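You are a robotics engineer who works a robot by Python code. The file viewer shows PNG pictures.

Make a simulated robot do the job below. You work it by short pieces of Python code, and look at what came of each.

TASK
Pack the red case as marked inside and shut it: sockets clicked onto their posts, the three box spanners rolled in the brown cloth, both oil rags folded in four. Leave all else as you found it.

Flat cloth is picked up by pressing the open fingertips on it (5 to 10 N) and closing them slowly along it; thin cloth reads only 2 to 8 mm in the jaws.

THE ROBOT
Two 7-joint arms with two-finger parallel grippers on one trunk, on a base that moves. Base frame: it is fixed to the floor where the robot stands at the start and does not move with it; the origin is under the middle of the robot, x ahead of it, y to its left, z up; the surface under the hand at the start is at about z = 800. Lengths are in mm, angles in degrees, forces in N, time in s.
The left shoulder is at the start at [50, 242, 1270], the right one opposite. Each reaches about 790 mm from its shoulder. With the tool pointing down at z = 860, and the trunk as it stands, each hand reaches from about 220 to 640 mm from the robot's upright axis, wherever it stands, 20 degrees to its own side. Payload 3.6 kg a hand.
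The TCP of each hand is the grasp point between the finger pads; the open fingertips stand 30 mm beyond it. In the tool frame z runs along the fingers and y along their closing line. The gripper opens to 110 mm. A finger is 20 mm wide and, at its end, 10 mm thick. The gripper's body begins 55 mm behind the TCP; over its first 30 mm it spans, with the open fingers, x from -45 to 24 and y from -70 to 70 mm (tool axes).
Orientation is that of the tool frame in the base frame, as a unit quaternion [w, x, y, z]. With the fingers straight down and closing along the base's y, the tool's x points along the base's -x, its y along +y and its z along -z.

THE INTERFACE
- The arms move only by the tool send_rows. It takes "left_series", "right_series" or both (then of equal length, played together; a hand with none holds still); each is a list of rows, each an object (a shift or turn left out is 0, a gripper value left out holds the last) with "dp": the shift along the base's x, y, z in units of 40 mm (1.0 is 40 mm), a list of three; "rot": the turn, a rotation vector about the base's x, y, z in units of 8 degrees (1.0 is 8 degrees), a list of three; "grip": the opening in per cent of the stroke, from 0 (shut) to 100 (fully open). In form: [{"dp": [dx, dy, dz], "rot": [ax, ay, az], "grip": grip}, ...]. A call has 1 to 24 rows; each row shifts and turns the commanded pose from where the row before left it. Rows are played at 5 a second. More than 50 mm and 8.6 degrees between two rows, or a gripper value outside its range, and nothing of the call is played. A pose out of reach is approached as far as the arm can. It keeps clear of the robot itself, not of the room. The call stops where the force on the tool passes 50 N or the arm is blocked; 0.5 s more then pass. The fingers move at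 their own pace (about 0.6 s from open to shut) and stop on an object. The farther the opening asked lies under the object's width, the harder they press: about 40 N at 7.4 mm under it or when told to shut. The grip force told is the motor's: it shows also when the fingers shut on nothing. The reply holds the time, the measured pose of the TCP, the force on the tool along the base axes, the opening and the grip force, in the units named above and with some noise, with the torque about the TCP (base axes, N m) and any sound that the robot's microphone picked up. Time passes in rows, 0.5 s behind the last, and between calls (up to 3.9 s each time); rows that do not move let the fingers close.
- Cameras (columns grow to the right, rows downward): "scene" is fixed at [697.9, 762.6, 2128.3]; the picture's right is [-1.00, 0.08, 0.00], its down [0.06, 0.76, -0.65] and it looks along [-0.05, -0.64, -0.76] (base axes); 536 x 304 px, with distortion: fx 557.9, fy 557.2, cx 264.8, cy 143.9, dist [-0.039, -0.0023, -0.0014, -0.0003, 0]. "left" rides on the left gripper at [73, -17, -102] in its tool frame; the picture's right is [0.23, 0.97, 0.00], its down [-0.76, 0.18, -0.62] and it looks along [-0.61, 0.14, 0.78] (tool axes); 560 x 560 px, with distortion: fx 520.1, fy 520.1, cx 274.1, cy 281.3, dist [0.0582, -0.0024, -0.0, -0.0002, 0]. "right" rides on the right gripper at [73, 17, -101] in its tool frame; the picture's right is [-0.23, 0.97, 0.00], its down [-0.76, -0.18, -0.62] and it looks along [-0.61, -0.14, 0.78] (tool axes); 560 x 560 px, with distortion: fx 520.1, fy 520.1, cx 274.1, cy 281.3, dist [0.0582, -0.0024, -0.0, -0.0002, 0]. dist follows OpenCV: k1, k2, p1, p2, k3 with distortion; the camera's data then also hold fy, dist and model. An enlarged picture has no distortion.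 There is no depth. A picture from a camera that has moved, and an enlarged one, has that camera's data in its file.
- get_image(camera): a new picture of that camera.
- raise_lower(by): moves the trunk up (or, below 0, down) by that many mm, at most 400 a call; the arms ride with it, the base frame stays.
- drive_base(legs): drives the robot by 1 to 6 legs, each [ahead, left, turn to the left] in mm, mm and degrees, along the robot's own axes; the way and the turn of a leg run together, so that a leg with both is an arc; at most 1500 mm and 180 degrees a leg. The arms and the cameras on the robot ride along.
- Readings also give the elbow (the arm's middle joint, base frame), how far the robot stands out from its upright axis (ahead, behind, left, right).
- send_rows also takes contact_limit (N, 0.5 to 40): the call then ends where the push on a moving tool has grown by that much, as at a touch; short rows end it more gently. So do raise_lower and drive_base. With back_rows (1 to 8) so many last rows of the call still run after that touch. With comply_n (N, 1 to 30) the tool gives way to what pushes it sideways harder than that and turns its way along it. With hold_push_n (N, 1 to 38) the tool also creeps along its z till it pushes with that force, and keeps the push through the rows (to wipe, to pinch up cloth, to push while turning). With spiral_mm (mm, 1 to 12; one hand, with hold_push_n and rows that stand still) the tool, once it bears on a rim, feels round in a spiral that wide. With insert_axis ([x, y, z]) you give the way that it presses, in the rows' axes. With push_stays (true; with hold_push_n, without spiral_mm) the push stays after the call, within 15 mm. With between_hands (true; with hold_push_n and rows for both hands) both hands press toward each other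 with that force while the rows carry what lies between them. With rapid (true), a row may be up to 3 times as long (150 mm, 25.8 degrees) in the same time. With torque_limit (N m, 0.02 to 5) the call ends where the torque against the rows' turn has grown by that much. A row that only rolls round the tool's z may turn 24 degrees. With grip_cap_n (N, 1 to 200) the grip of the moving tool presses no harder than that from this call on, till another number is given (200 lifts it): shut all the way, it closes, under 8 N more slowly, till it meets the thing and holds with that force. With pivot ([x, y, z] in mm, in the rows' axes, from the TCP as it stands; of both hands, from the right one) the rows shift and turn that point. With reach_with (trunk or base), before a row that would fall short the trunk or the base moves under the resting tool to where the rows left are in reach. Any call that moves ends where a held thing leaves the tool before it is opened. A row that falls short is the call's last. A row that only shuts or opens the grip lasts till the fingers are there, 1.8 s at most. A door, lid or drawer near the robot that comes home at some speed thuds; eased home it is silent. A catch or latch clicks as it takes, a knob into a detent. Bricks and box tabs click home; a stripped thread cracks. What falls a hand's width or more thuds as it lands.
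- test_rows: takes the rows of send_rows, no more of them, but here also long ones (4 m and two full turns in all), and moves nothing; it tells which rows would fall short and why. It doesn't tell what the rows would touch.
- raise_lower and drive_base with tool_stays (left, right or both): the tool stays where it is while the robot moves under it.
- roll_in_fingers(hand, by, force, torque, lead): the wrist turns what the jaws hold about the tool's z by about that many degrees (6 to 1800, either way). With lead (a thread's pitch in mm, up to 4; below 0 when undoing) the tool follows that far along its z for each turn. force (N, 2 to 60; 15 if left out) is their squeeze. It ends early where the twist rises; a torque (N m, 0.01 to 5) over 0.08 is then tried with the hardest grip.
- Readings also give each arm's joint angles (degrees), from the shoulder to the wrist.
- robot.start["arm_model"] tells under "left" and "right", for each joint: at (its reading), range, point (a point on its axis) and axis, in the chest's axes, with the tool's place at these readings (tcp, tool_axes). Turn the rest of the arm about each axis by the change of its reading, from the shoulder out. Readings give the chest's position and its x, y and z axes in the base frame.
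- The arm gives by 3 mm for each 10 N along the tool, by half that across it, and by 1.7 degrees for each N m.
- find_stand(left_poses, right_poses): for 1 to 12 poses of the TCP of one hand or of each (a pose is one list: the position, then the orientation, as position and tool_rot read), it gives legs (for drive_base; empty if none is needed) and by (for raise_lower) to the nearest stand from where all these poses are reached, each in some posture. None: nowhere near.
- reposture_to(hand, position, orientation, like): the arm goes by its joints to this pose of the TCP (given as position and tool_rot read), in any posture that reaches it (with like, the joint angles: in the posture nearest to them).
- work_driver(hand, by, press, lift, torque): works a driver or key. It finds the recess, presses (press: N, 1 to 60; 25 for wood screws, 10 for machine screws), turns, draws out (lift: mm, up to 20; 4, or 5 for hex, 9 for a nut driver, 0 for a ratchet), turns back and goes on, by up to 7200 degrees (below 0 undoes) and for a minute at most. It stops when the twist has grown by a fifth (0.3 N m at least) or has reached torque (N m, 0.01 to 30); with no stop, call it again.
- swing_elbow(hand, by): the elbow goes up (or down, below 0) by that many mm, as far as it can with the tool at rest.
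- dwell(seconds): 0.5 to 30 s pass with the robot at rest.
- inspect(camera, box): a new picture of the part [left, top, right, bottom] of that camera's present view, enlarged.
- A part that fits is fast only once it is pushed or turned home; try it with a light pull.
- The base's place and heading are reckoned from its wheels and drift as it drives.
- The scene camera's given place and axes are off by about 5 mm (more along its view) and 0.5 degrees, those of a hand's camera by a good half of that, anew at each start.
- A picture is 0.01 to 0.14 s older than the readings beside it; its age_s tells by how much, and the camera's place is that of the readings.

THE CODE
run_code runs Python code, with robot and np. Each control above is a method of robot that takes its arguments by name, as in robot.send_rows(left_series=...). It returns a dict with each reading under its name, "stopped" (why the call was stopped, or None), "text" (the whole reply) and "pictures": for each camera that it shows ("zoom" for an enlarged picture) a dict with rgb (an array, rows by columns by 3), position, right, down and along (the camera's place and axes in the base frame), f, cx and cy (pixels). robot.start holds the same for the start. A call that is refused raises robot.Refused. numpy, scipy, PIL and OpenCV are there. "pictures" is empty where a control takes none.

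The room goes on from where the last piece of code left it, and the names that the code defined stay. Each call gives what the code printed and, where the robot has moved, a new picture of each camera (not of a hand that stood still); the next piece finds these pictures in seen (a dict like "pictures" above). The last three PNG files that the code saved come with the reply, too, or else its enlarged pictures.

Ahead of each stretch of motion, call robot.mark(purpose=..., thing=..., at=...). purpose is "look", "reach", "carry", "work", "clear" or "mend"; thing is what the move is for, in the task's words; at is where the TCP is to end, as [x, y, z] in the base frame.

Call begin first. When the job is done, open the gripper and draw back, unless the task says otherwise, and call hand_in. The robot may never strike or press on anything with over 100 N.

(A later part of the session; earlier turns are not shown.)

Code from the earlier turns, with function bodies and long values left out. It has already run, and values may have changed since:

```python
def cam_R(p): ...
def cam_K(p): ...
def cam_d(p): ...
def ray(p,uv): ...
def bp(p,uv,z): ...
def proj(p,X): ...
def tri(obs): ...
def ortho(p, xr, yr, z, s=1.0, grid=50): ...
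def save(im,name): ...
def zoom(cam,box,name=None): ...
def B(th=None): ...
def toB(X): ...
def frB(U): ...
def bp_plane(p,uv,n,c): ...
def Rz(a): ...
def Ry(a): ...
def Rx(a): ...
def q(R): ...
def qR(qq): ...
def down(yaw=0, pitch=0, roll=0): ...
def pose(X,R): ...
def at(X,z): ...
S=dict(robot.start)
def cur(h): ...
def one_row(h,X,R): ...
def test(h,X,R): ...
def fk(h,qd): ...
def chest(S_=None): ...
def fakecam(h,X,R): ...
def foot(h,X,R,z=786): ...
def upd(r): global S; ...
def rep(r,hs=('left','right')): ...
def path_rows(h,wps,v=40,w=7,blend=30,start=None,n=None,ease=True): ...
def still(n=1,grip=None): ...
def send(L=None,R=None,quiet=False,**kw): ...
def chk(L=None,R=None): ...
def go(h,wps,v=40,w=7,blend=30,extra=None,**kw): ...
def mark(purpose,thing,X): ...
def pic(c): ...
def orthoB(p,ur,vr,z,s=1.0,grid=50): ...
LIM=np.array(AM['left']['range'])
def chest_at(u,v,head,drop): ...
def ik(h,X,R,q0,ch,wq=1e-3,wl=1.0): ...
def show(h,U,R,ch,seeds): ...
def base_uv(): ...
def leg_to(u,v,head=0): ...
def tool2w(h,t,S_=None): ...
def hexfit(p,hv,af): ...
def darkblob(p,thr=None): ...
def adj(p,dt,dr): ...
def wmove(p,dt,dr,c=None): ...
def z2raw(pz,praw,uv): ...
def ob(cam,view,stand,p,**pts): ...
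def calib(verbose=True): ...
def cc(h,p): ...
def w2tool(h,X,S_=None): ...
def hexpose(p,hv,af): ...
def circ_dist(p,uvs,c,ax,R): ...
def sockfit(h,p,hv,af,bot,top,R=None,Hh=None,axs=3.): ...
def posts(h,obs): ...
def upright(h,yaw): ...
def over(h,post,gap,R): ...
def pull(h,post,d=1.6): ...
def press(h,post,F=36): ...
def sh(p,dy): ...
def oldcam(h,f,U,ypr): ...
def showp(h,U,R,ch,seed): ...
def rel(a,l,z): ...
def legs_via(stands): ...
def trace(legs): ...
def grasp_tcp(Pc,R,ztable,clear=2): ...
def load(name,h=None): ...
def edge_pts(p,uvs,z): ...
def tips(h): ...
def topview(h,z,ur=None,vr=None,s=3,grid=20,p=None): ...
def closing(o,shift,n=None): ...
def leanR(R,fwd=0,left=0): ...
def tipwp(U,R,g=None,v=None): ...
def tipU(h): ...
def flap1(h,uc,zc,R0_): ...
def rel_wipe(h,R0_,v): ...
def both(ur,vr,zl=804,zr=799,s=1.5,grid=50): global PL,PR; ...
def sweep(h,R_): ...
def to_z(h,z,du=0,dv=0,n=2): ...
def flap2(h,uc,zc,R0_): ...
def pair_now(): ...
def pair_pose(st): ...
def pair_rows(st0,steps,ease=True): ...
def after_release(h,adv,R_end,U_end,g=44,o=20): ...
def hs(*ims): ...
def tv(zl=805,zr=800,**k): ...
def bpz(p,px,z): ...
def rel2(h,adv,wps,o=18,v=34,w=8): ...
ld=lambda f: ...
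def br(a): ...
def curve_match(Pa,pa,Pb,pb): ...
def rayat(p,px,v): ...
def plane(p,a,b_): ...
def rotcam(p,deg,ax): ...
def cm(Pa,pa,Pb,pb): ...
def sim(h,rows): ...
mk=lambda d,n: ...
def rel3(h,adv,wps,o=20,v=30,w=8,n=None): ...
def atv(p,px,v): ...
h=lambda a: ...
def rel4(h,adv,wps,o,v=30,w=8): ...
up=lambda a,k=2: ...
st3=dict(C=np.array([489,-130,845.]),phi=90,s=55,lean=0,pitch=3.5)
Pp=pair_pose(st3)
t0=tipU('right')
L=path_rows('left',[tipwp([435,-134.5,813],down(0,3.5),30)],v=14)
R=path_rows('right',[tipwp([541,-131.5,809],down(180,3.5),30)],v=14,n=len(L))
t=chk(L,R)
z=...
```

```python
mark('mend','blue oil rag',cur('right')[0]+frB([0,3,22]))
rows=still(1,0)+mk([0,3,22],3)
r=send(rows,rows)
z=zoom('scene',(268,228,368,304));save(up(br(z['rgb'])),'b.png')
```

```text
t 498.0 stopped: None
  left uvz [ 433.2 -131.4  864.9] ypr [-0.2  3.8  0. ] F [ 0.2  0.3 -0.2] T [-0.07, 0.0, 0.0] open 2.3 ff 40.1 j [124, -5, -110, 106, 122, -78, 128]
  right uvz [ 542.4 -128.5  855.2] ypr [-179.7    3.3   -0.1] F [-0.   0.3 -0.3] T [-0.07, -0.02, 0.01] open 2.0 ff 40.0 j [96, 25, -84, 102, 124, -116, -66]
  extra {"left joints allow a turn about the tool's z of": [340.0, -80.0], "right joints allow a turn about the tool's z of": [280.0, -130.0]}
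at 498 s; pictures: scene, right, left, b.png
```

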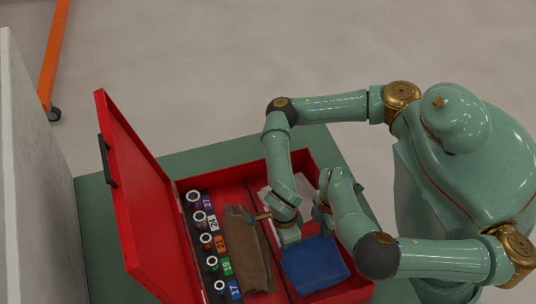

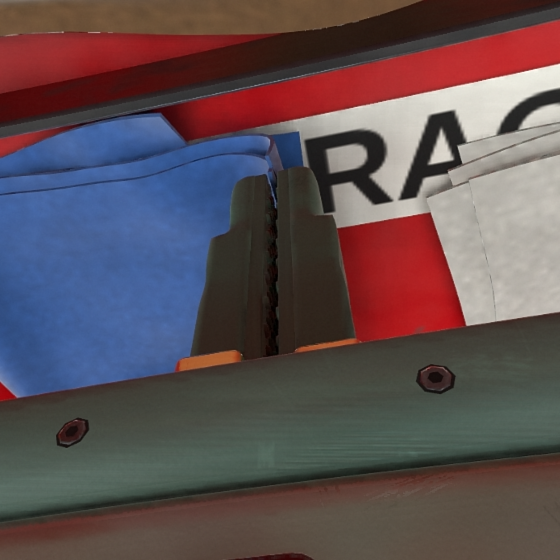

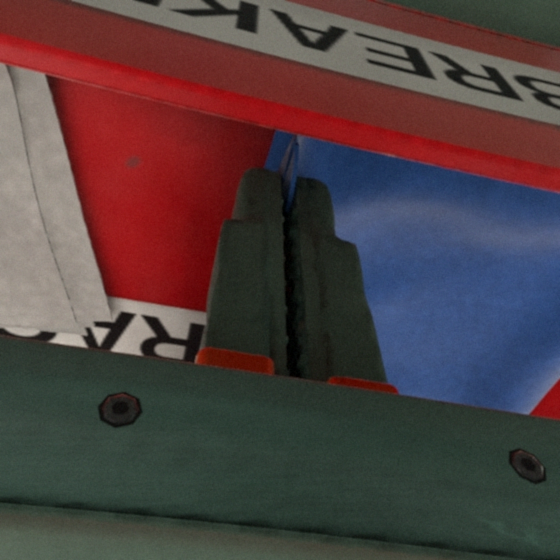

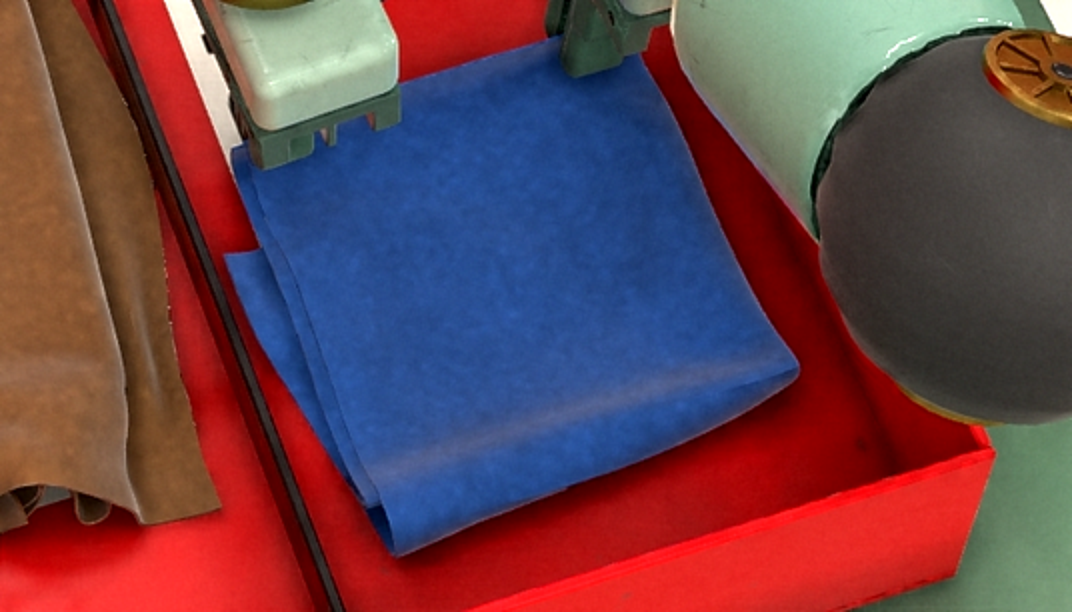

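```python
PR=cc('right',pic('right'));PL=cc('left',pic('left'))
print('outer bottom',bpz(PR,(162,113),803),bpz(PR,(184,141),803),bpz(PR,(90,125),804),bpz(PR,(2,162),805))
print('inner bottom',bpz(PR,(299,132),804),bpz(PR,(303,165),804),'left',bpz(PL,(275,131),810),bpz(PL,(266,167),810))
print(tipU('right'),tipU('left'))
z=zoom('right',(0,70,340,230));save(up(br(z['rgb'])),'a.png')
```

```text
outer bottom [565.3 -98.7 803. ] [ 555.  -102.2  803. ] [566.8 -76.  804. ] [561.6 -43.6 805. ]
inner bottom [ 550.1 -138.8  804. ] [ 538.4 -137.9  804. ] left [ 425.5 -134.9  810. ] [ 438.3 -135.1  810. ]
[ 540.6 -128.5  825.3] [ 435.2 -131.4  835. ]
at 498 s; pictures: a.png
```

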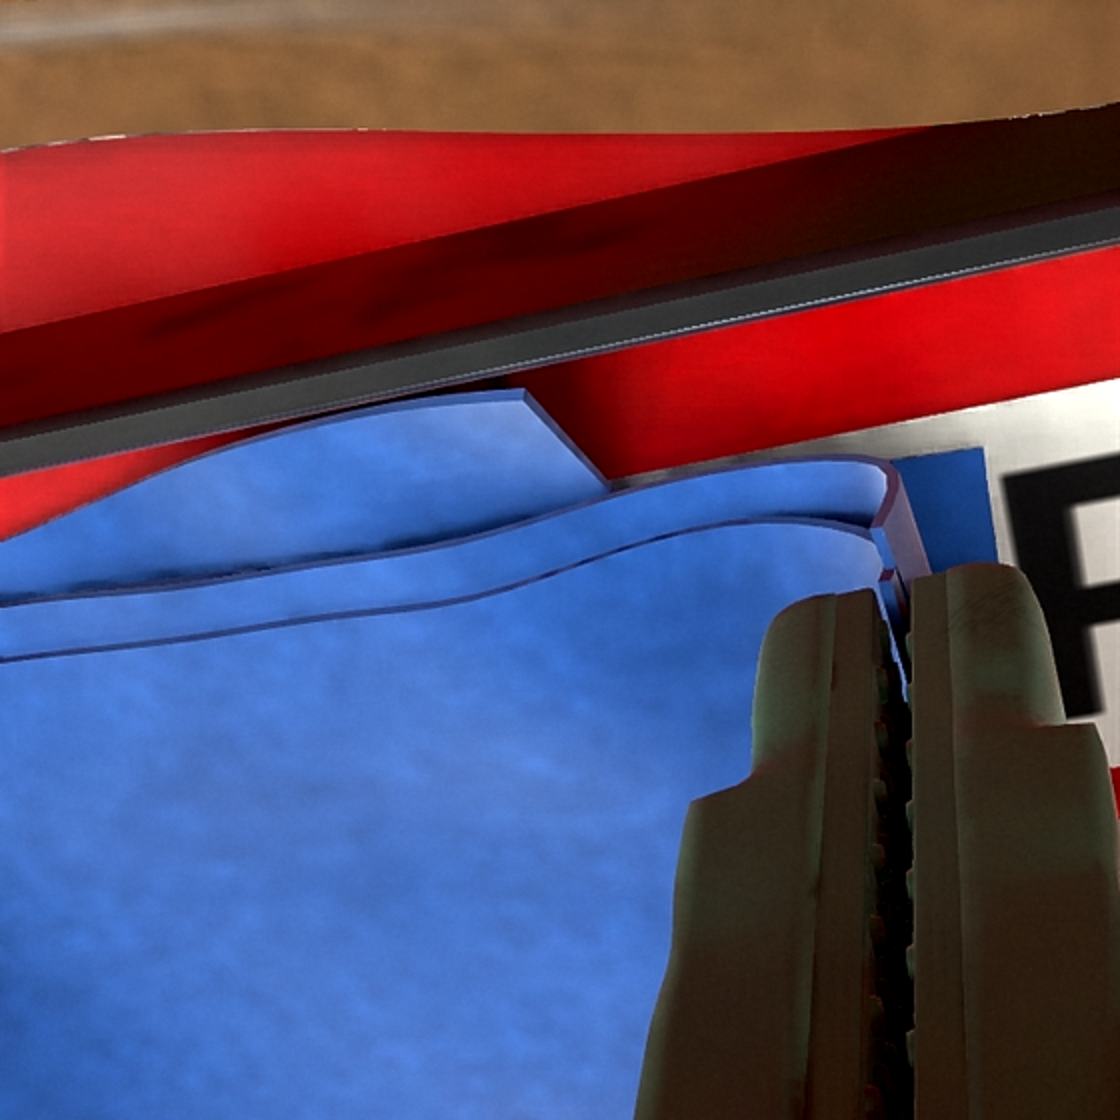

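```python
st=pair_now();st.update(pitch=3.5);print(st)
C0=np.array(st['C']);cu=C0[0]
for ztop in (1106,1080,1060,1040):
    vt=-128+max(0,(1106-ztop)-15)*.9
    L,R,s2=pair_rows(st,[(2,dict(C=[cu,-95,893],phi=90)),(2,dict(C=[cu,-45,935])),(1,dict(C=[cu,-15,955])),(1,dict(C=[cu,-22,985])),(4,dict(C=[cu,vt,ztop]))])
    t=chk(L,R);print(ztop,t[:300])
    if 'every row' in t:break
```

```text
{'C': array([ 483.9, -129.9,  827.9]), 'phi': np.float64(91.45004284788415), 's': np.float64(56.74073087272321), 'lean': 0.0, 'pitch': 3.5}
1106 left hand would fall short: row 11 (row 11: joint 5 at its end (1 is at the shoulder); short by 10.0 mm and 1.0 degrees; another posture of the arm reaches the last pose; with reach_with the robot looks for a place from which the rows are in reach)
right hand would fall short: row 9, 10, 11 (row 9: 
1080 right hand would fall short: row 10, 11 (row 10: joint 5 at its end (1 is at the shoulder); short by 14.0 mm and 0.0 degrees; another posture of the arm reaches the last pose; with reach_with the robot looks for a place from which the rows are in reach)
1060 every row is in reach
at 498 s; pictures: scene
```

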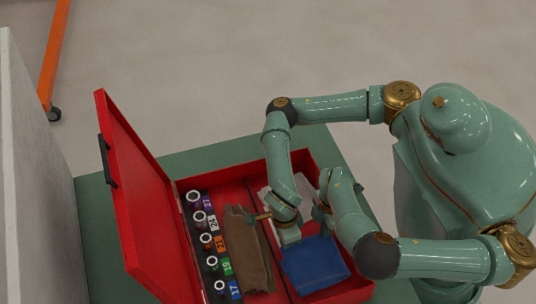

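```python
mark('mend','blue oil rag',pair_pose(s2)['right'][0]+[0,0,50])
r=send(L,R,quiet=True);print(r['stopped']);st=s2
if not r['stopped']:
    r=upd(robot.raise_lower(by=52));rep(r,['left','right']);print(pair_now())
    z=zoom('scene',(235,130,385,300));save(up(br(z['rgb'])),'b.png')
```

```text
None
t 501.9 stopped: None
  left uvz [ 435.7 -100.1 1145.1] ypr [ 0.1  3.1 -0.2] F [ 0.5  0.2 -0.3] T [-0.06, 0.04, 0.01] open 2.3 ff 40.0 j [147, 5, -100, 94, 162, -99, 114]
  right uvz [ 544.3 -100.2 1141.1] ypr [-180.     3.6   -0.1] F [-0.   0.7 -0.4] T [-0.12, -0.04, 0.02] open 2.0 ff 39.9 j [125, 15, -87, 80, 163, -131, -64]
{'C': array([ 485.9, -100.2, 1110.9]), 'phi': np.float64(90.02784051443821), 's': np.float64(56.604175274966224), 'lean': 0.0, 'pitch': 0.0}
at 502 s; pictures: scene, right, left, b.png
```

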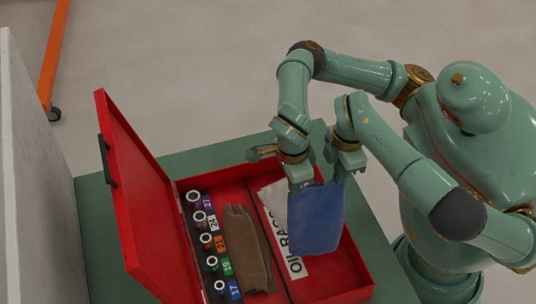

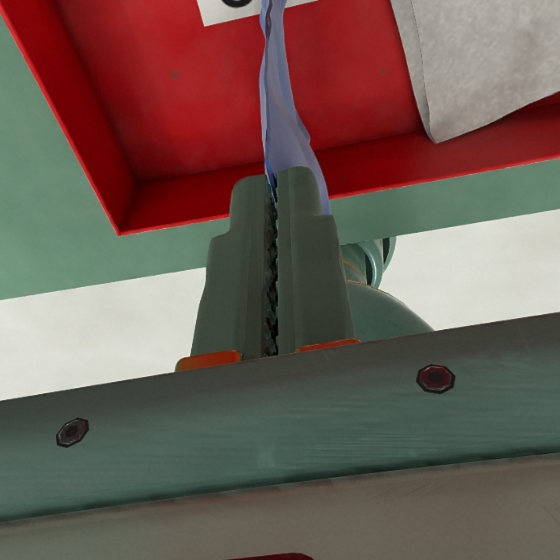

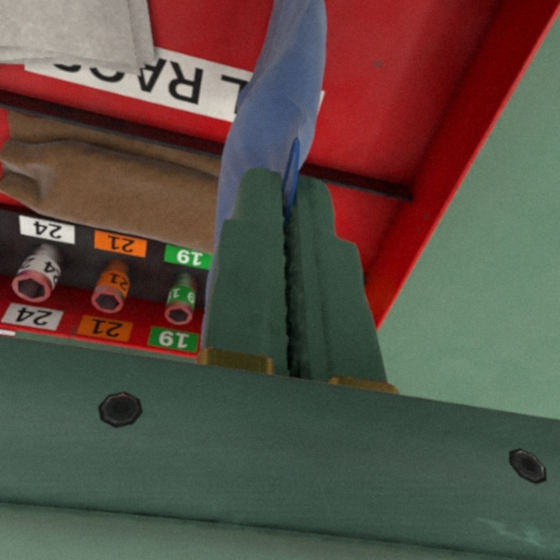

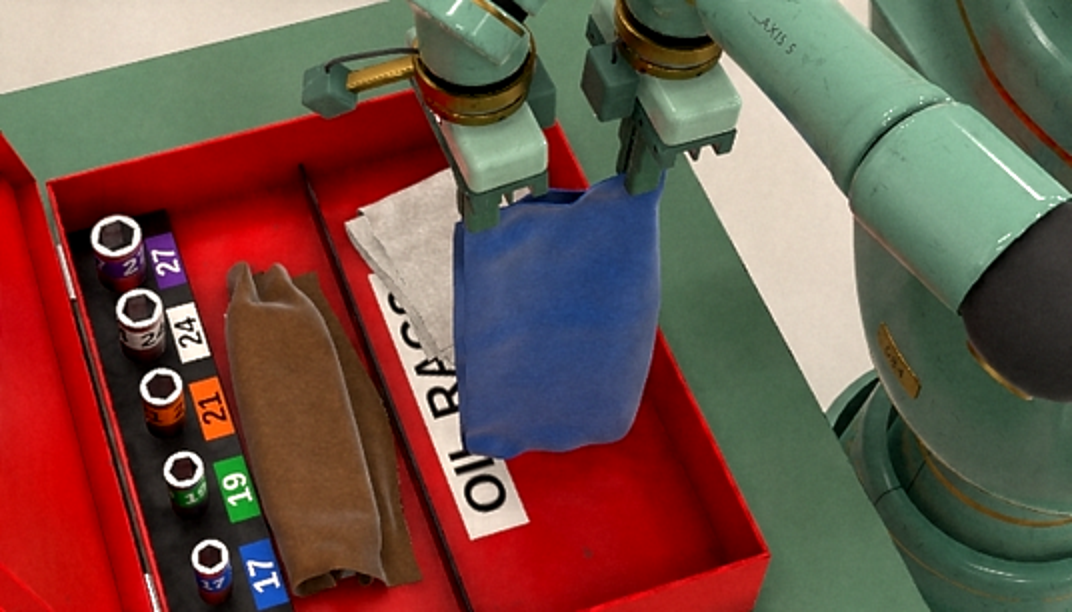

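```python
st=pair_now();st.update(pitch=3.5)
L,R,s2=pair_rows(st,[(2,dict(C=[486,-158,1103],lean=4)),(1,dict(C=[486,-150,1087],lean=6)),(2,dict(C=[486,-100,1060],lean=10)),(4,dict(C=[486,-10,990],lean=14)),(3,dict(C=[486,58,936],lean=16))])
t=chk(L,R);print(t[:400])
if 'every row' in t:
    mark('mend','blue oil rag',pair_pose(s2)['right'][0])
    r=send(L,R);st=s2
    both((370,610),(-230,90),zl=809,zr=804,s=1.7)
    z=zoom('scene',(255,190,385,304));save(up(br(z['rgb'])),'b.png')
```

```text
right hand would fall short: row 13 (row 13: joint 2 at its end (1 is at the shoulder); short by 8.0 mm and 0.0 degrees; no clear posture reaches the last pose from here; it does with the base 0.0 mm ahead and 100.0 to the left; it does with the tool turned by [15.0, 3.0, -1.0] degrees about the base axes; with reach_with the robot looks for a place from which the rows are in reach)
at 504 s; pictures: scene
```

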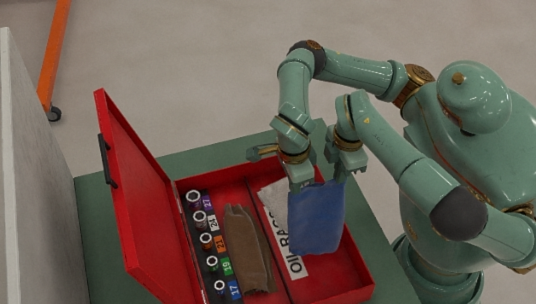

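```python
L,R,s2=pair_rows(st,[(2,dict(C=[486,-158,1103],lean=4)),(1,dict(C=[486,-150,1087],lean=6)),(2,dict(C=[486,-100,1060],lean=8)),(4,dict(C=[486,-10,990],lean=8)),(3,dict(C=[486,56,936],lean=6))])
t=chk(L,R);print(t[:400])
if 'every row' in t:
    mark('mend','blue oil rag',pair_pose(s2)['right'][0])
    r=send(L,R);st=s2
    both((370,610),(-230,90),zl=809,zr=804,s=1.7)
    z=zoom('scene',(255,190,385,304));save(up(br(z['rgb'])),'b.png')
```

```text
every row is in reach
t 507.3 stopped: None
  left uvz [433.9  60.2 971.3] ypr [ 0.3  3.9 -6. ] F [ 1.7 -0.  -0.1] T [0.02, -0.07, 0.01] open 2.3 ff 40.0 j [126, 38, -109, 132, 121, -81, 114]
  right uvz [542.4  59.9 966.2] ypr [179.6   3.7   5.9] F [-1.7 -0.1 -0.4] T [0.01, 0.08, 0.0] open 2.0 ff 40.3 j [105, -15, -90, 56, 136, -121, -67]
  extra {"left joints allow a turn about the tool's z of": [330.0, -90.0], "right joints allow a turn about the tool's z of": [260.0, -130.0]}
at 507 s; pictures: scene, right, left, a.png, b.png
```

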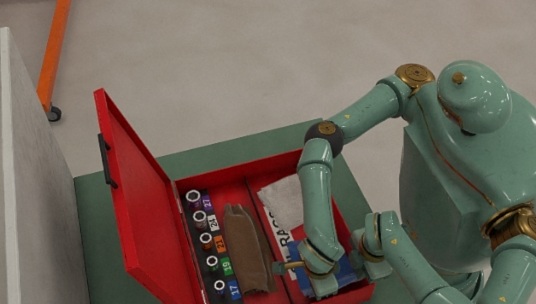

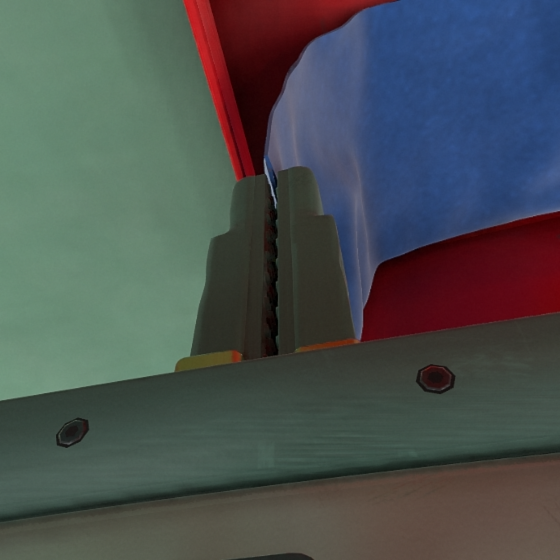

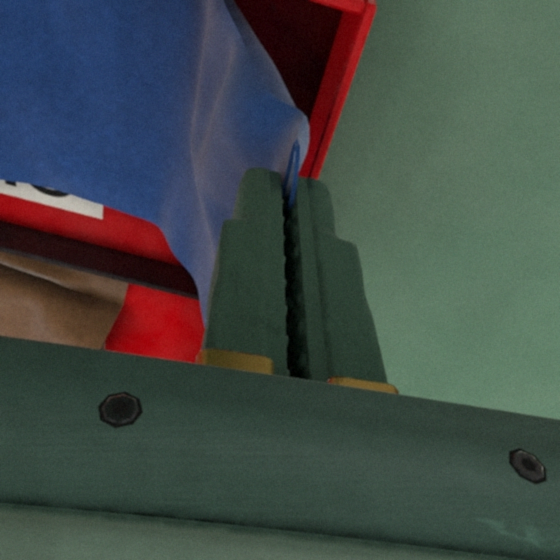

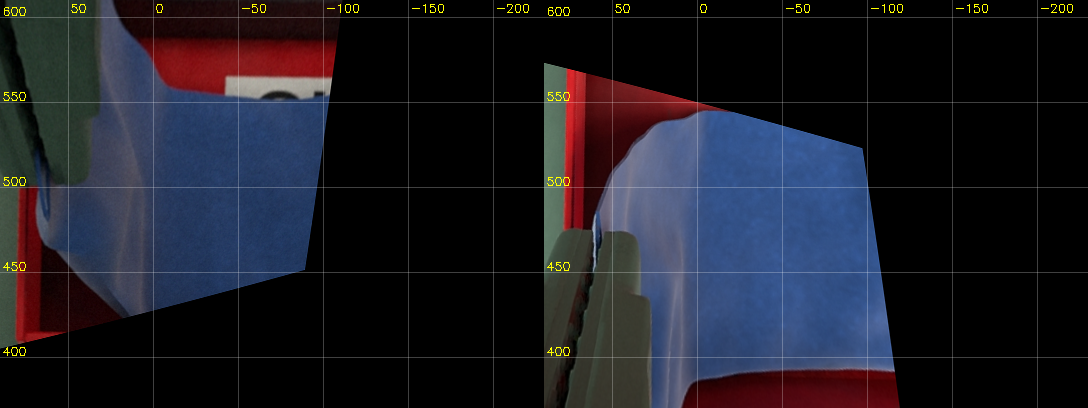

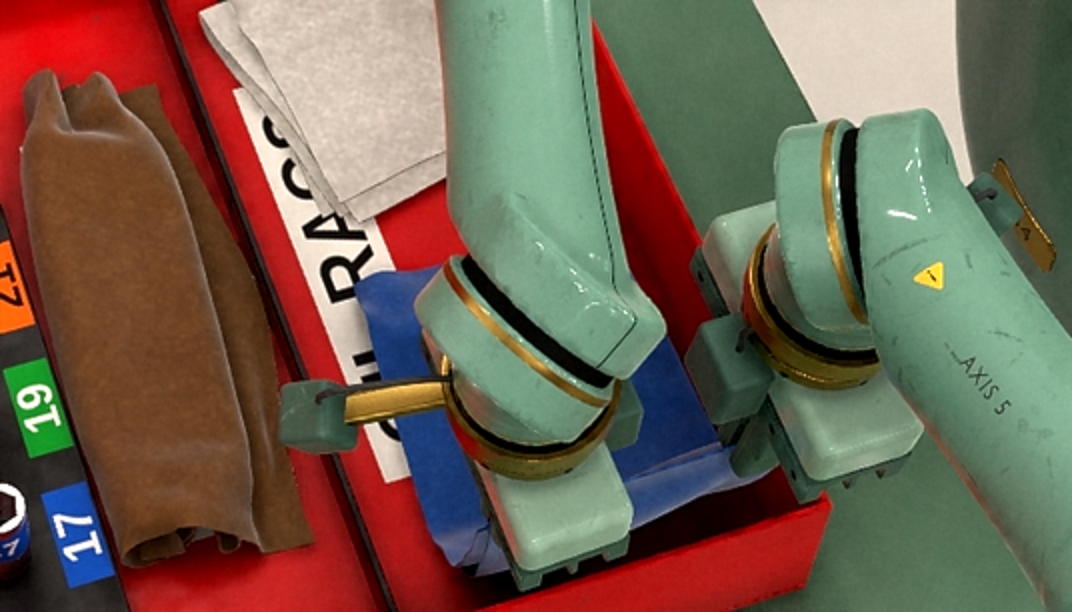

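```python
z=zoom('scene',(280,215,320,265));Z3=cc('scene',z);save(up(br(z['rgb'])),'a.png');print(z['rgb'].shape)
Z2=cc('scene',zoom('scene',(255,190,385,304)))
print('blue corner',bpz(Z2,h((357,283)),806),bpz(Z2,h((440,265)),806),'white corner',bpz(Z2,h((363,223)),803),'label corner',bpz(Z2,h((386,483)),802),'rim corner',bpz(Z2,h((830,497)),886))
PL=cc('left',pic('left'));print('label corner (left cam)',bpz(PL,(103,218),804))
```

```text
(306, 536, 3)
blue corner [ 558.5 -134.6  806. ] [ 514.9 -131.   806. ] white corner [ 542.9 -168.4  803. ] label corner [581.8 -28.3 802. ] rim corner [411.   80.3 886. ]
label corner (left cam) [568.4 -43.8 804. ]
at 507 s; pictures: a.png
```

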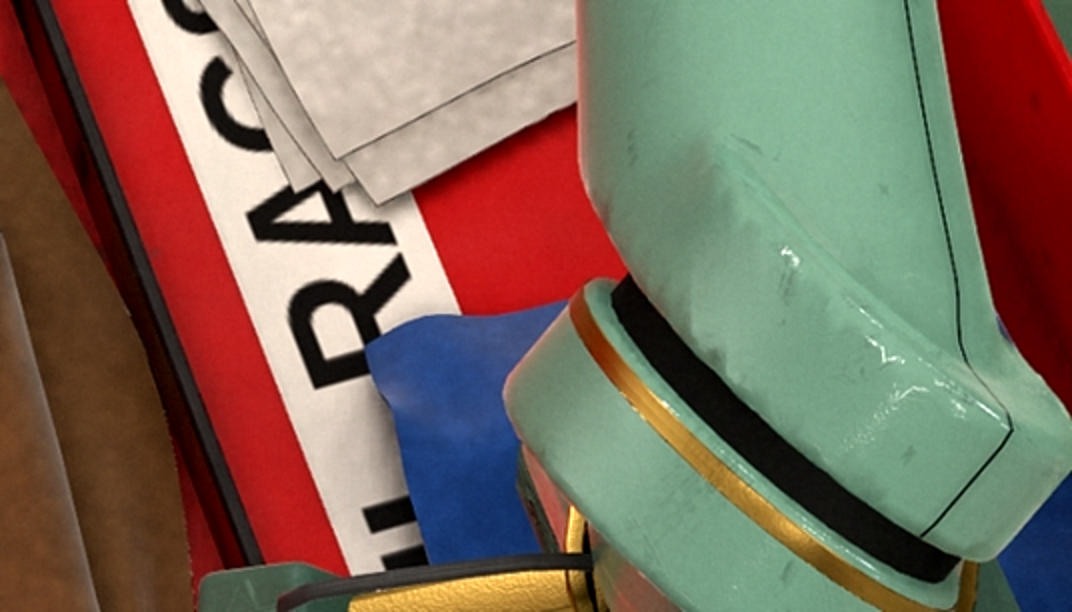

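```python
L,R,s2=pair_rows(st,[(2,dict(C=[484,15,930],lean=0)),(3,dict(C=[482,-48,905],lean=-8)),(3,dict(C=[480,-103,860],lean=-12)),(2,dict(C=[480,-128,829],lean=-10))])
t=chk(L,R);print(t[:400])
if 'every row' in t:
    mark('mend','blue oil rag',pair_pose(s2)['right'][0])
    r=send(L,R);st=s2
    tv(809,804)
    z=zoom('scene',(255,190,385,304));save(up(br(z['rgb'])),'b.png')
```

```text
every row is in reach
t 509.8 stopped: None
  left uvz [ 429.3 -134.4  863. ] ypr [-0.4  3.2 10.3] F [ 0.2  0.4 -0.1] T [-0.06, 0.0, -0.01] open 2.3 ff 39.7 j [114, -14, -116, 93, 126, -85, 126]
  right uvz [ 538.4 -134.2  859. ] ypr [-179.6    3.1  -10.2] F [ 0.   0.5 -0.2] T [-0.1, 0.01, 0.02] open 2.0 ff 40.1 j [83, 30, -81, 99, 112, -101, -81]
  extra {"left joints allow a turn about the tool's z of": [330.0, -60.0], "right joints allow a turn about the tool's z of": [290.0, -100.0]}
at 510 s; pictures: scene, right, left, a.png, b.png
```

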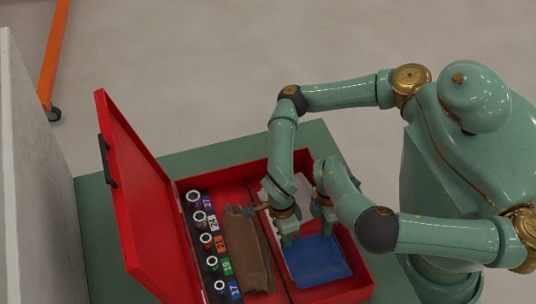

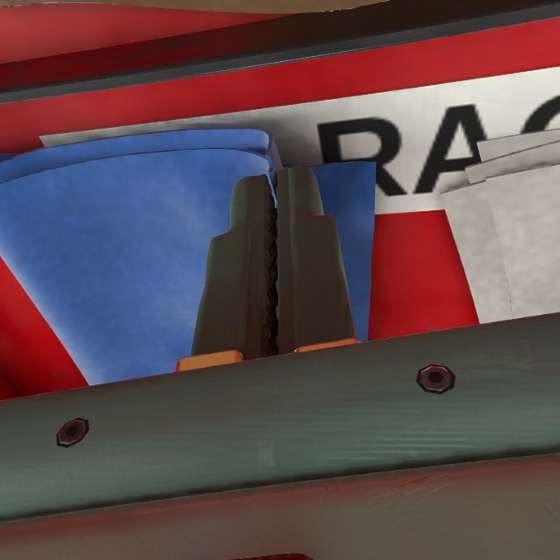

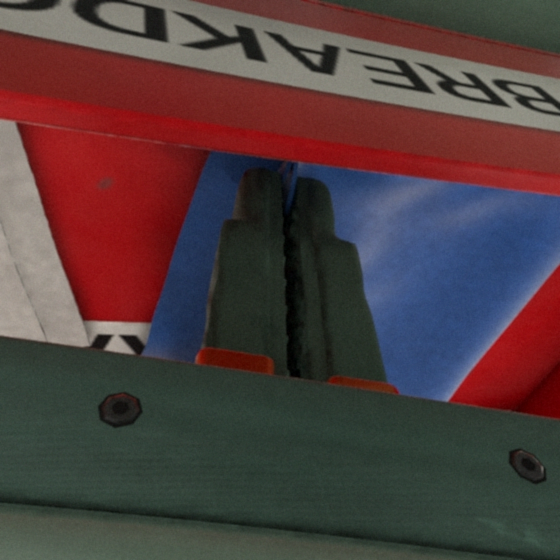

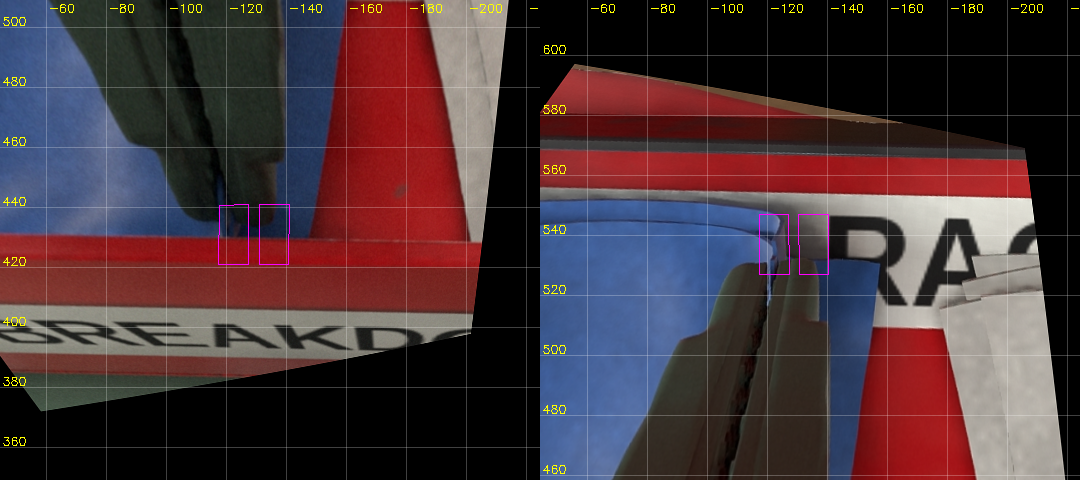

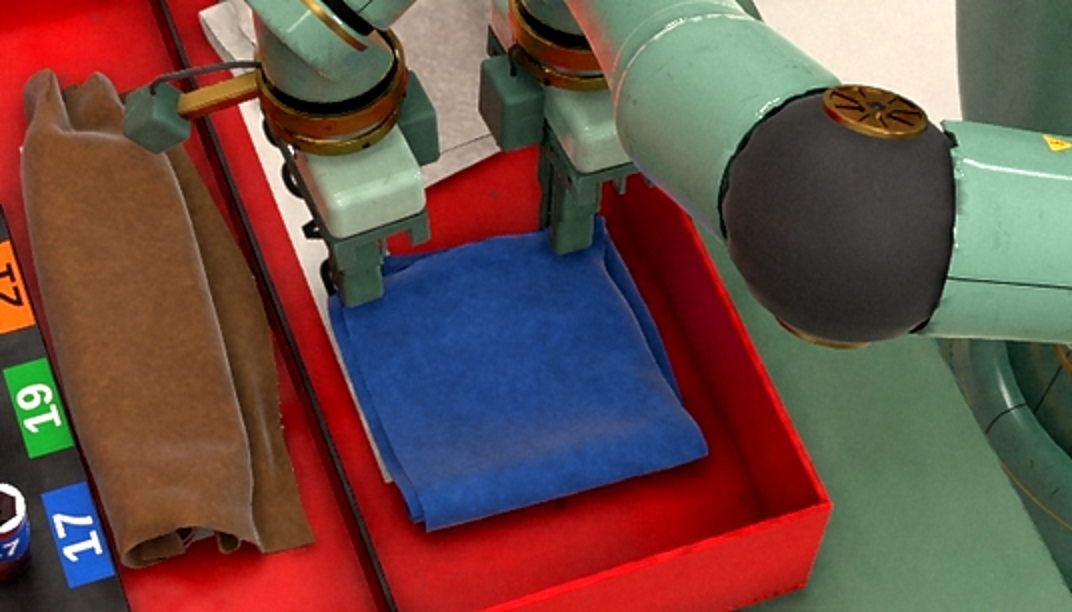

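```python
z=zoom('right',(240,110,400,240));save(br(z['rgb']),'c.png')
L,R,s2=pair_rows(st,[(2,dict(C=[474,-136,822],lean=-9,phi=91))])
mark('mend','blue oil rag',pair_pose(s2)['right'][0])
r=send(L,R,quiet=True);print(r['stopped']);st=s2
vb=base_uv()[1]
L=rel4('left',[0,-12,0],[tipwp([435,-90,975],down(-8,4),30)],18)
R=rel4('right',[0,-12,0],[tipwp([550,-150,975],down(158,4),30)],18)
t=chk(L,R);print(t[:300],len(L),len(R))
if 'every row' in t:
    mark('clear','blue oil rag',tipwp([550,-150,975],down(158,4))[0])
    r=send(L,R)
    both((370,610),(-230,90),zl=812,zr=808,s=1.7)
    z=zoom('scene',(255,190,385,304));save(up(br(z['rgb'])),'b.png')
```

```text
None
every row is in reach 11 11
t 513.5 stopped: None
  left uvz [ 433.2  -90.2 1004.7] ypr [-7.8  4.5  0.2] F [0.  0.2 0. ] T [-0.02, 0.01, 0.0] open 30.4 ff 0.1 j [126, 6, -101, 109, 133, -90, 118]
  right uvz [ 552.9 -150.5 1004.9] ypr [158.    4.2   0.3] F [ 0.3  0.1 -0.3] T [-0.03, 0.05, 0.0] open 29.6 ff 0.2 j [110, 27, -90, 95, 140, -115, -52]
  extra {"left joints allow a turn about the tool's z of": [340.0, -90.0], "right joints allow a turn about the tool's z of": [260.0, -150.0]}
at 514 s; pictures: scene, right, left, c.png, a.png, b.png
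```

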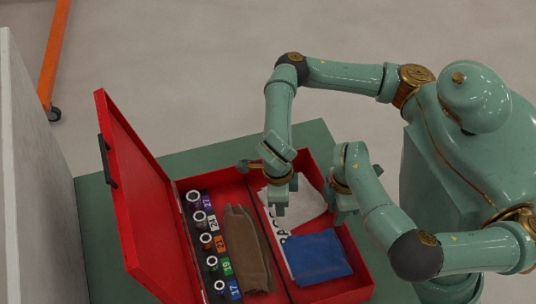

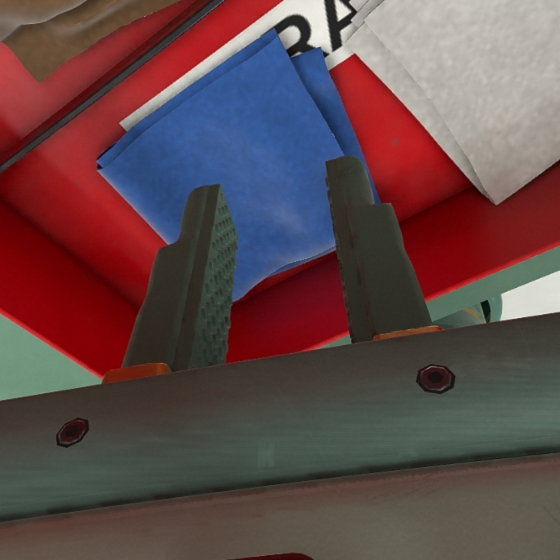

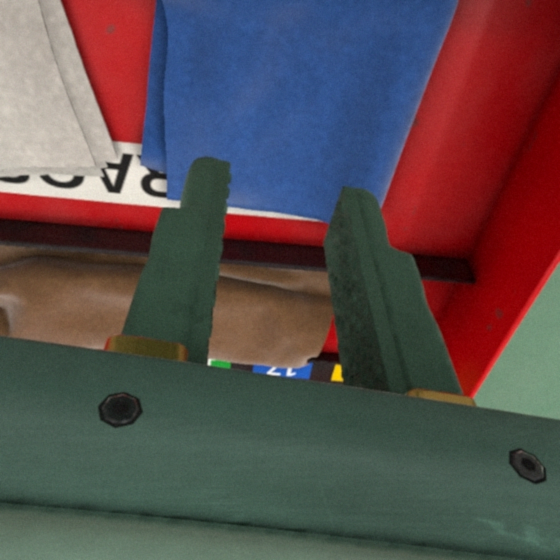

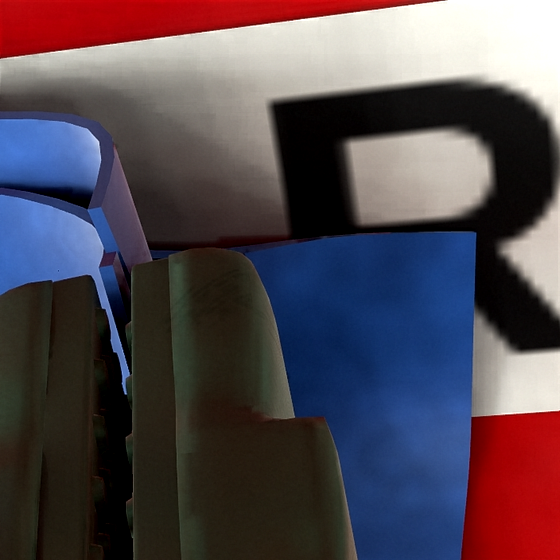

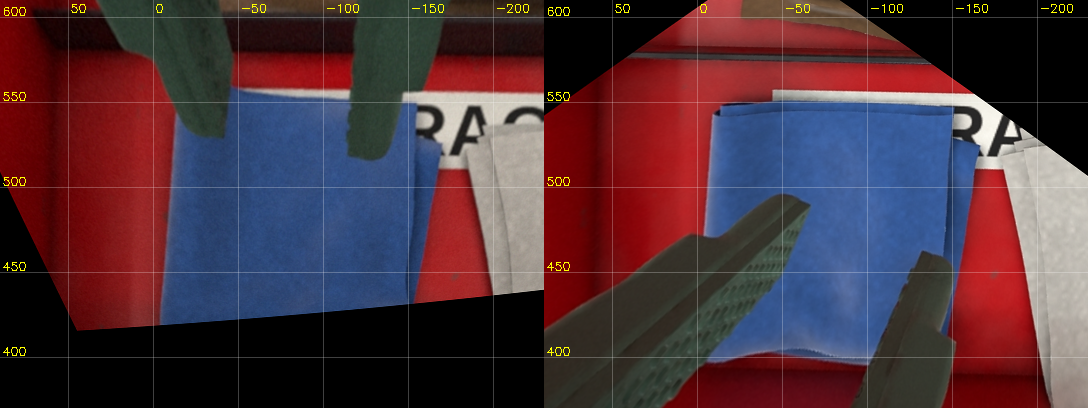

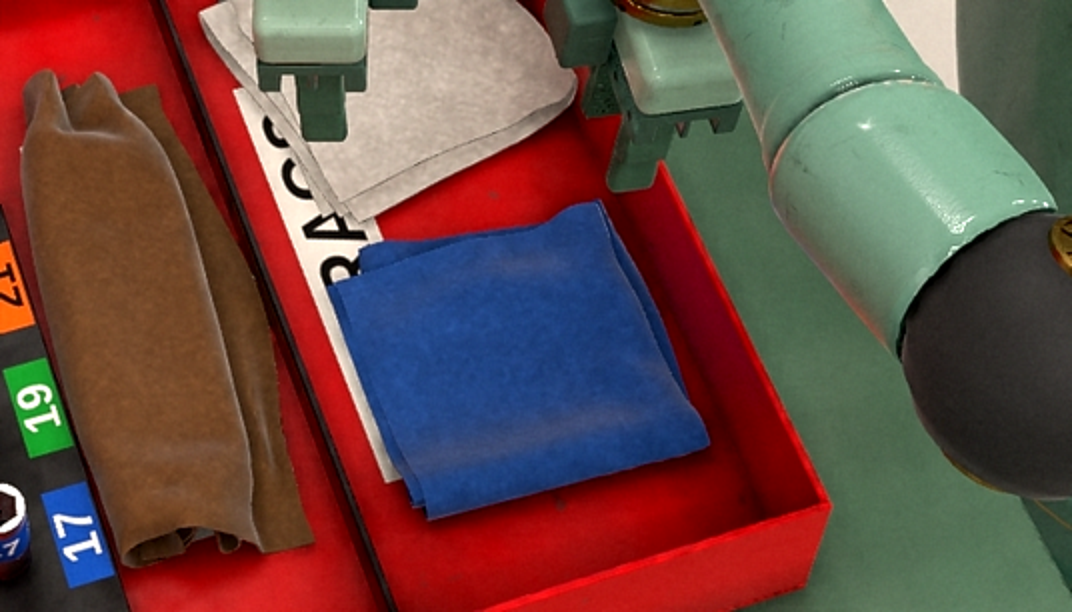

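```python
Hn=np.array([790.,-156,886]);RB=440.
def bar(al,Hn=Hn,RB=RB):
    a=np.radians(178.5-al);return Hn+RB*np.array([np.cos(a),0,np.sin(a)])
def Rp(p): return leanR(down(90,0),-p)
ch=chest();bu0,bv0,_=base_uv();print(toB(ch[0]),bu0,bv0,S['trunk travel left (down, up)'])
seed=[110,27,-90,95,140,-115,20]
def prof(bu,bv,lst,seed):
    c2=(ch[0]+frB([bu-bu0,bv-bv0,0]),ch[1])
    for al,p in lst:
        R_=Rp(p);U=bar(al)-15*toB(R_[:,2])
        qq,e,el=ik('right',frB(U),R_,seed,c2);seed=qq
        _,_,pp,_=fk('right',qq);W=toB(c2[0]+pp@c2[1].T)
        print(bu,bv,'al',al,'p',p,U.round(),np.round(qq).astype(int).tolist(),'err %.1f'%e,'elbow',W[3].round(),'wrist',W[5].round(),'d',int(np.linalg.norm(W[5]-W[1])))
    return seed
for bv in (0,70):
    s_=prof(58,bv,[(105.3,80),(105.3,90),(105.3,97),(90,95),(75,85),(60,75)],seed)
s_=prof(-200,70,[(60,75),(45,70),(30,65),(15,60),(0,55)],s_)
print(LIM)
```

```text
[ 125.   -52.1 1134.5] 51.87837078016864 -48.741918768092674 [-247.0, 516.0]
58 0 al 105.3 p 80 [ 902. -156. 1310.] [121, -3, -78, 11, 66, -39, -54] err 8.1 elbow [ 439. -200. 1239.] wrist [ 708. -158. 1339.] d 602
58 0 al 105.3 p 90 [ 902. -156. 1307.] [115, 3, -72, 27, 37, -36, -34] err 0.0 elbow [ 451. -238. 1212.] wrist [ 712. -156. 1307.] d 597
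58 0 al 105.3 p 97 [ 902. -156. 1305.] [111, 6, -71, 33, 18, -33, -20] err 0.0 elbow [ 456. -253. 1193.] wrist [ 714. -156. 1282.] d 591
58 0 al 90 p 95 [ 787. -156. 1325.] [103, 23, -57, 82, 30, -71, -15] err 0.0 elbow [ 444. -347. 1153.] wrist [ 597. -156. 1308.] d 490
58 0 al 75 p 85 [ 672. -156. 1315.] [103, 29, -52, 108, 57, -107, -3] err 0.0 elbow [ 431. -379. 1155.] wrist [ 483. -156. 1332.] d 400
58 0 al 60 p 75 [ 566. -156. 1277.] [122, 41, -69, 128, 91, -122, 28] err 0.0 elbow [ 382. -430. 1231.] wrist [ 382. -156. 1326.] d 316
58 70 al 105.3 p 80 [ 902. -156. 1310.] [120, 3, -72, 11, 70, -38, -66] err 2.3 elbow [ 442. -166. 1240.] wrist [ 713. -156. 1342.] d 602
58 70 al 105.3 p 90 [ 902. -156. 1307.] [112, 13, -64, 34, 39, -36, -44] err 0.0 elbow [ 451. -220. 1199.] wrist [ 712. -156. 1307.] d 590
58 70 al 105.3 p 97 [ 902. -156. 1305.] [108, 14, -62, 39, 22, -30, -32] err 0.0 elbow [ 454. -230. 1179.] wrist [ 714. -156. 1282.] d 585
58 70 al 90 p 95 [ 787. -156. 1325.] [101, 32, -55, 85, 34, -65, -22] err 0.0 elbow [ 425. -322. 1145.] wrist [ 597. -156. 1308.] d 482
58 70 al 75 p 85 [ 672. -156. 1315.] [103, 42, -52, 110, 60, -96, -8] err 0.0 elbow [ 394. -369. 1157.] wrist [ 483. -156. 1332.] d 390
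58 70 al 60 p 75 [ 566. -156. 1277.] [120, 55, -66, 131, 88, -110, 14] err 0.0 elbow [ 334. -416. 1207.] wrist [ 382. -156. 1326.] d 304
-200 70 al 60 p 75 [ 566. -156. 1277.] [107, 26, -58, 69, 56, -73, -32] err 0.0 elbow [ 178. -293. 1172.] wrist [ 382. -156. 1326.] d 528
-200 70 al 45 p 70 [ 473. -156. 1210.] [102, 42, -64, 100, 64, -88, -10] err 0.0 elbow [ 140. -365. 1147.] wrist [ 295. -156. 1275.] d 429
-200 70 al 30 p 65 [ 401. -156. 1122.] [98, 52, -71, 121, 64, -94, 5] err 0.0 elbow [ 103. -406. 1126.] wrist [ 229. -156. 1203.] d 346
-200 70 al 15 p 60 [ 355. -156. 1018.] [82, 56, -72, 131, 55, -95, 13] err 0.0 elbow [  78. -420. 1075.] wrist [ 191. -156. 1113.] d 300
-200 70 al 0 p 55 [ 338. -156.  906.] [59, 54, -66, 128, 39, -90, 9] err 0.0 elbow [  49. -413. 1001.] wrist [ 182. -156. 1015.] d 314
[[ -66.  170.]
 [ -23.  147.]
 [-147.  147.]
 [   2.  144.]
 [-164.  164.]
 [-164.  164.]
 [-172.  172.]]
at 514 s; pictures: none, as the robot has not moved
```

```python
vb=base_uv()[1]
L=path_rows('left',[(frB([430,vb+130,1050]),down(-25,6),30),(frB([400,vb+300,1040]),down(-45,8),30)],v=30,blend=50)
R=path_rows('right',[(frB([590,-215,1130]),leanR(down(110,2),-30),30),(frB([690,-250,1275]),Rp(80),30)],v=30,w=7.5,blend=50)
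t=chk(L,R);print(t[:400],len(L),len(R))
if 'every row' in t:
    mark('reach','lid handle of the red case',frB([690,-250,1275]))
    r=send(L,R,quiet=True);print(r['stopped'])
    z=zoom('scene',(160,130,400,304));save(up(br(z['rgb'])),'b.png')
    PRa=cc('right',pic('right'))
    if not r['stopped']:
        mark('reach','lid handle of the red case',frB([696,-156,1275]))
        r=upd(robot.drive_base(legs=[leg_to(57,45,0)]));rep(r,['right']);print(base_uv())
```

```text
every row is in reach 13 16
None
t 519.0 stopped: None
  right uvz [ 694.7 -152.6 1275.1] ypr [ 90.   -0.3 -80. ] F [ 0.1  0.7 -0.5] T [0.01, -0.05, -0.09] open 29.6 ff 0.1 j [121, 44, -81, 107, 62, -86, 4]
[56.9 43.2  0.3]
at 519 s; pictures: scene, right, left, b.png
```

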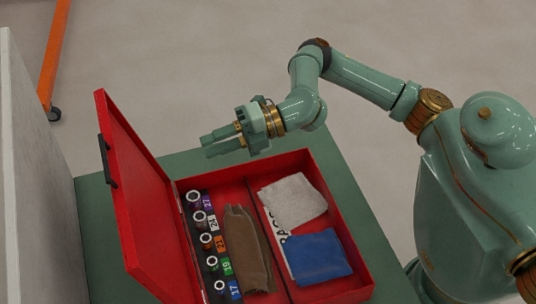

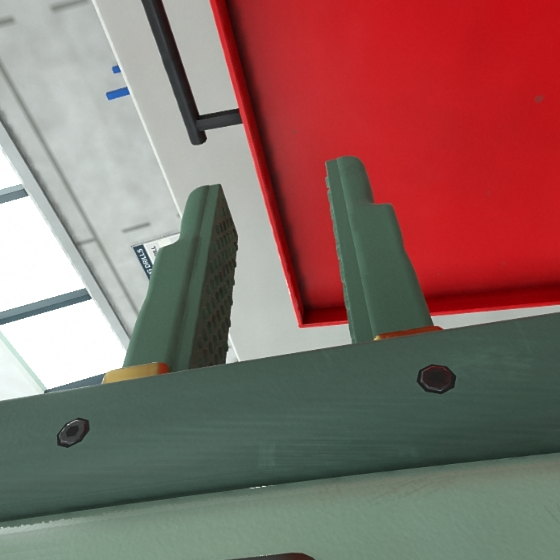

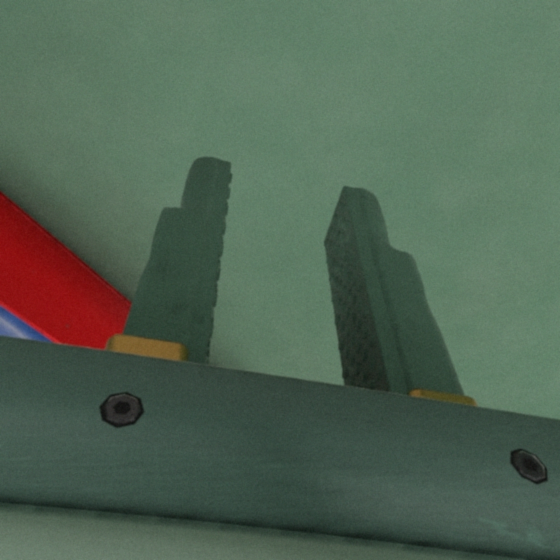

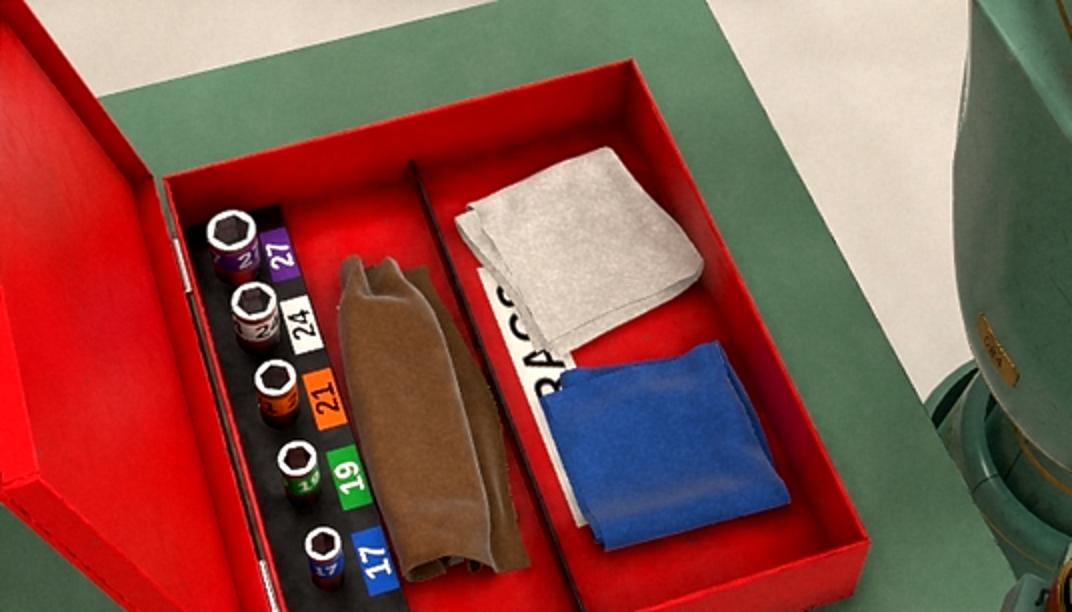

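```python
PR=cc('right',pic('right'))
save(hs(PRa['rgb'],PR['rgb']),'a.png')
print(toB(PRa['position']),toB(PR['position']))
def atu(p,px,u):
    d=toB(ray(p,px)[0]);o=toB(p['position']);return (o+d*(u-o[0])/d[0]).round(1)
print(atu(PR,(199,137),917),atu(PR,(151,2),917),atu(PR,(301,327),897))
```

```text
[ 579.4 -327.1 1277.4] [ 585.4 -231.  1277.5]
[ 917.  -105.5 1298.7] [ 917.  -184.6 1300.3] [ 897.    62.7 1266.9]
at 519 s; pictures: a.png
```

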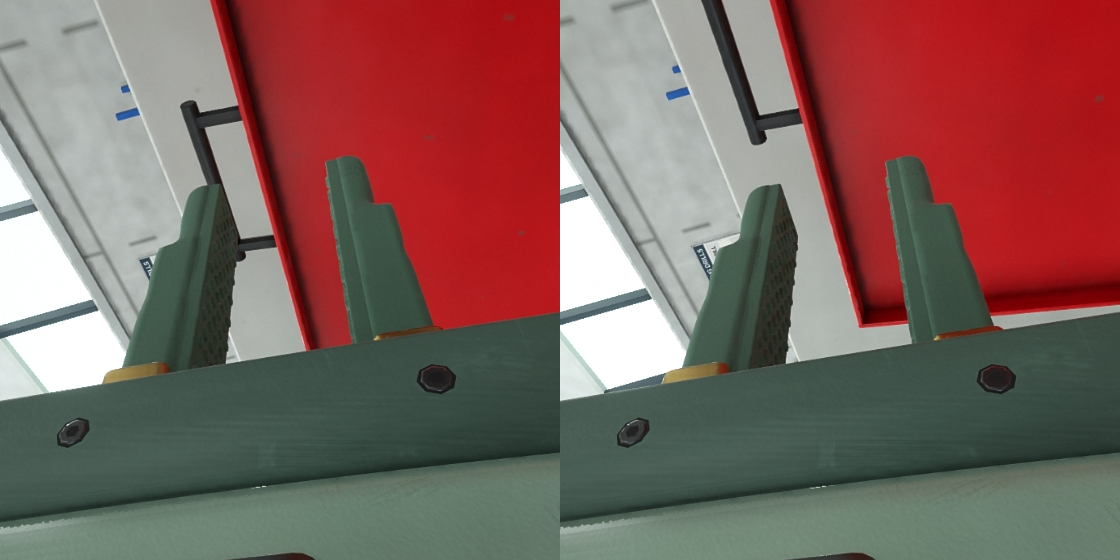

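```python
for a,b_ in (((241,257),(199,141)),((275,241),(242,116))):
    X,e=tri([(PRa,a),(PR,b_)]);print(toB(X).round(1),e)
print(atu(PRa,(189,105),917),atu(PRa,(241,256),917),atu(PRa,(193,121),917))
Bq=np.array([917.,-162,1299])
R=path_rows('right',[(frB(Bq+[-110,0,3]),Rp(90),26),(frB(Bq+[-62,0,2]),Rp(92),26)],v=28,blend=20)
t=chk(None,R);print(t[:400],len(R))
if 'every row' in t:
    mark('reach','lid handle of the red case',frB(Bq+[-62,0,2]))
    r=send(None,R)
```

```text
[ 910.8 -105.5 1298.2] [0.9, 0.9]
[ 903.  -116.  1268.9] [0.3, 0.3]
[ 917.  -223.  1298.9] [ 917.  -102.3 1297.4] [ 917.  -212.7 1299.7]
every row is in reach 7
t 520.8 stopped: None
  right uvz [ 855.2 -161.7 1300.7] ypr [ 89.8  -0.  -91.9] F [ 0.1 -0.2 -0.5] T [0.02, -0.05, 0.04] open 25.7 ff 0.1 j [115, 26, -82, 63, 36, -48, -12]
  extra {"right joints allow a turn about the tool's z of": [270.0, -210.0]}
at 521 s; pictures: scene, right
```

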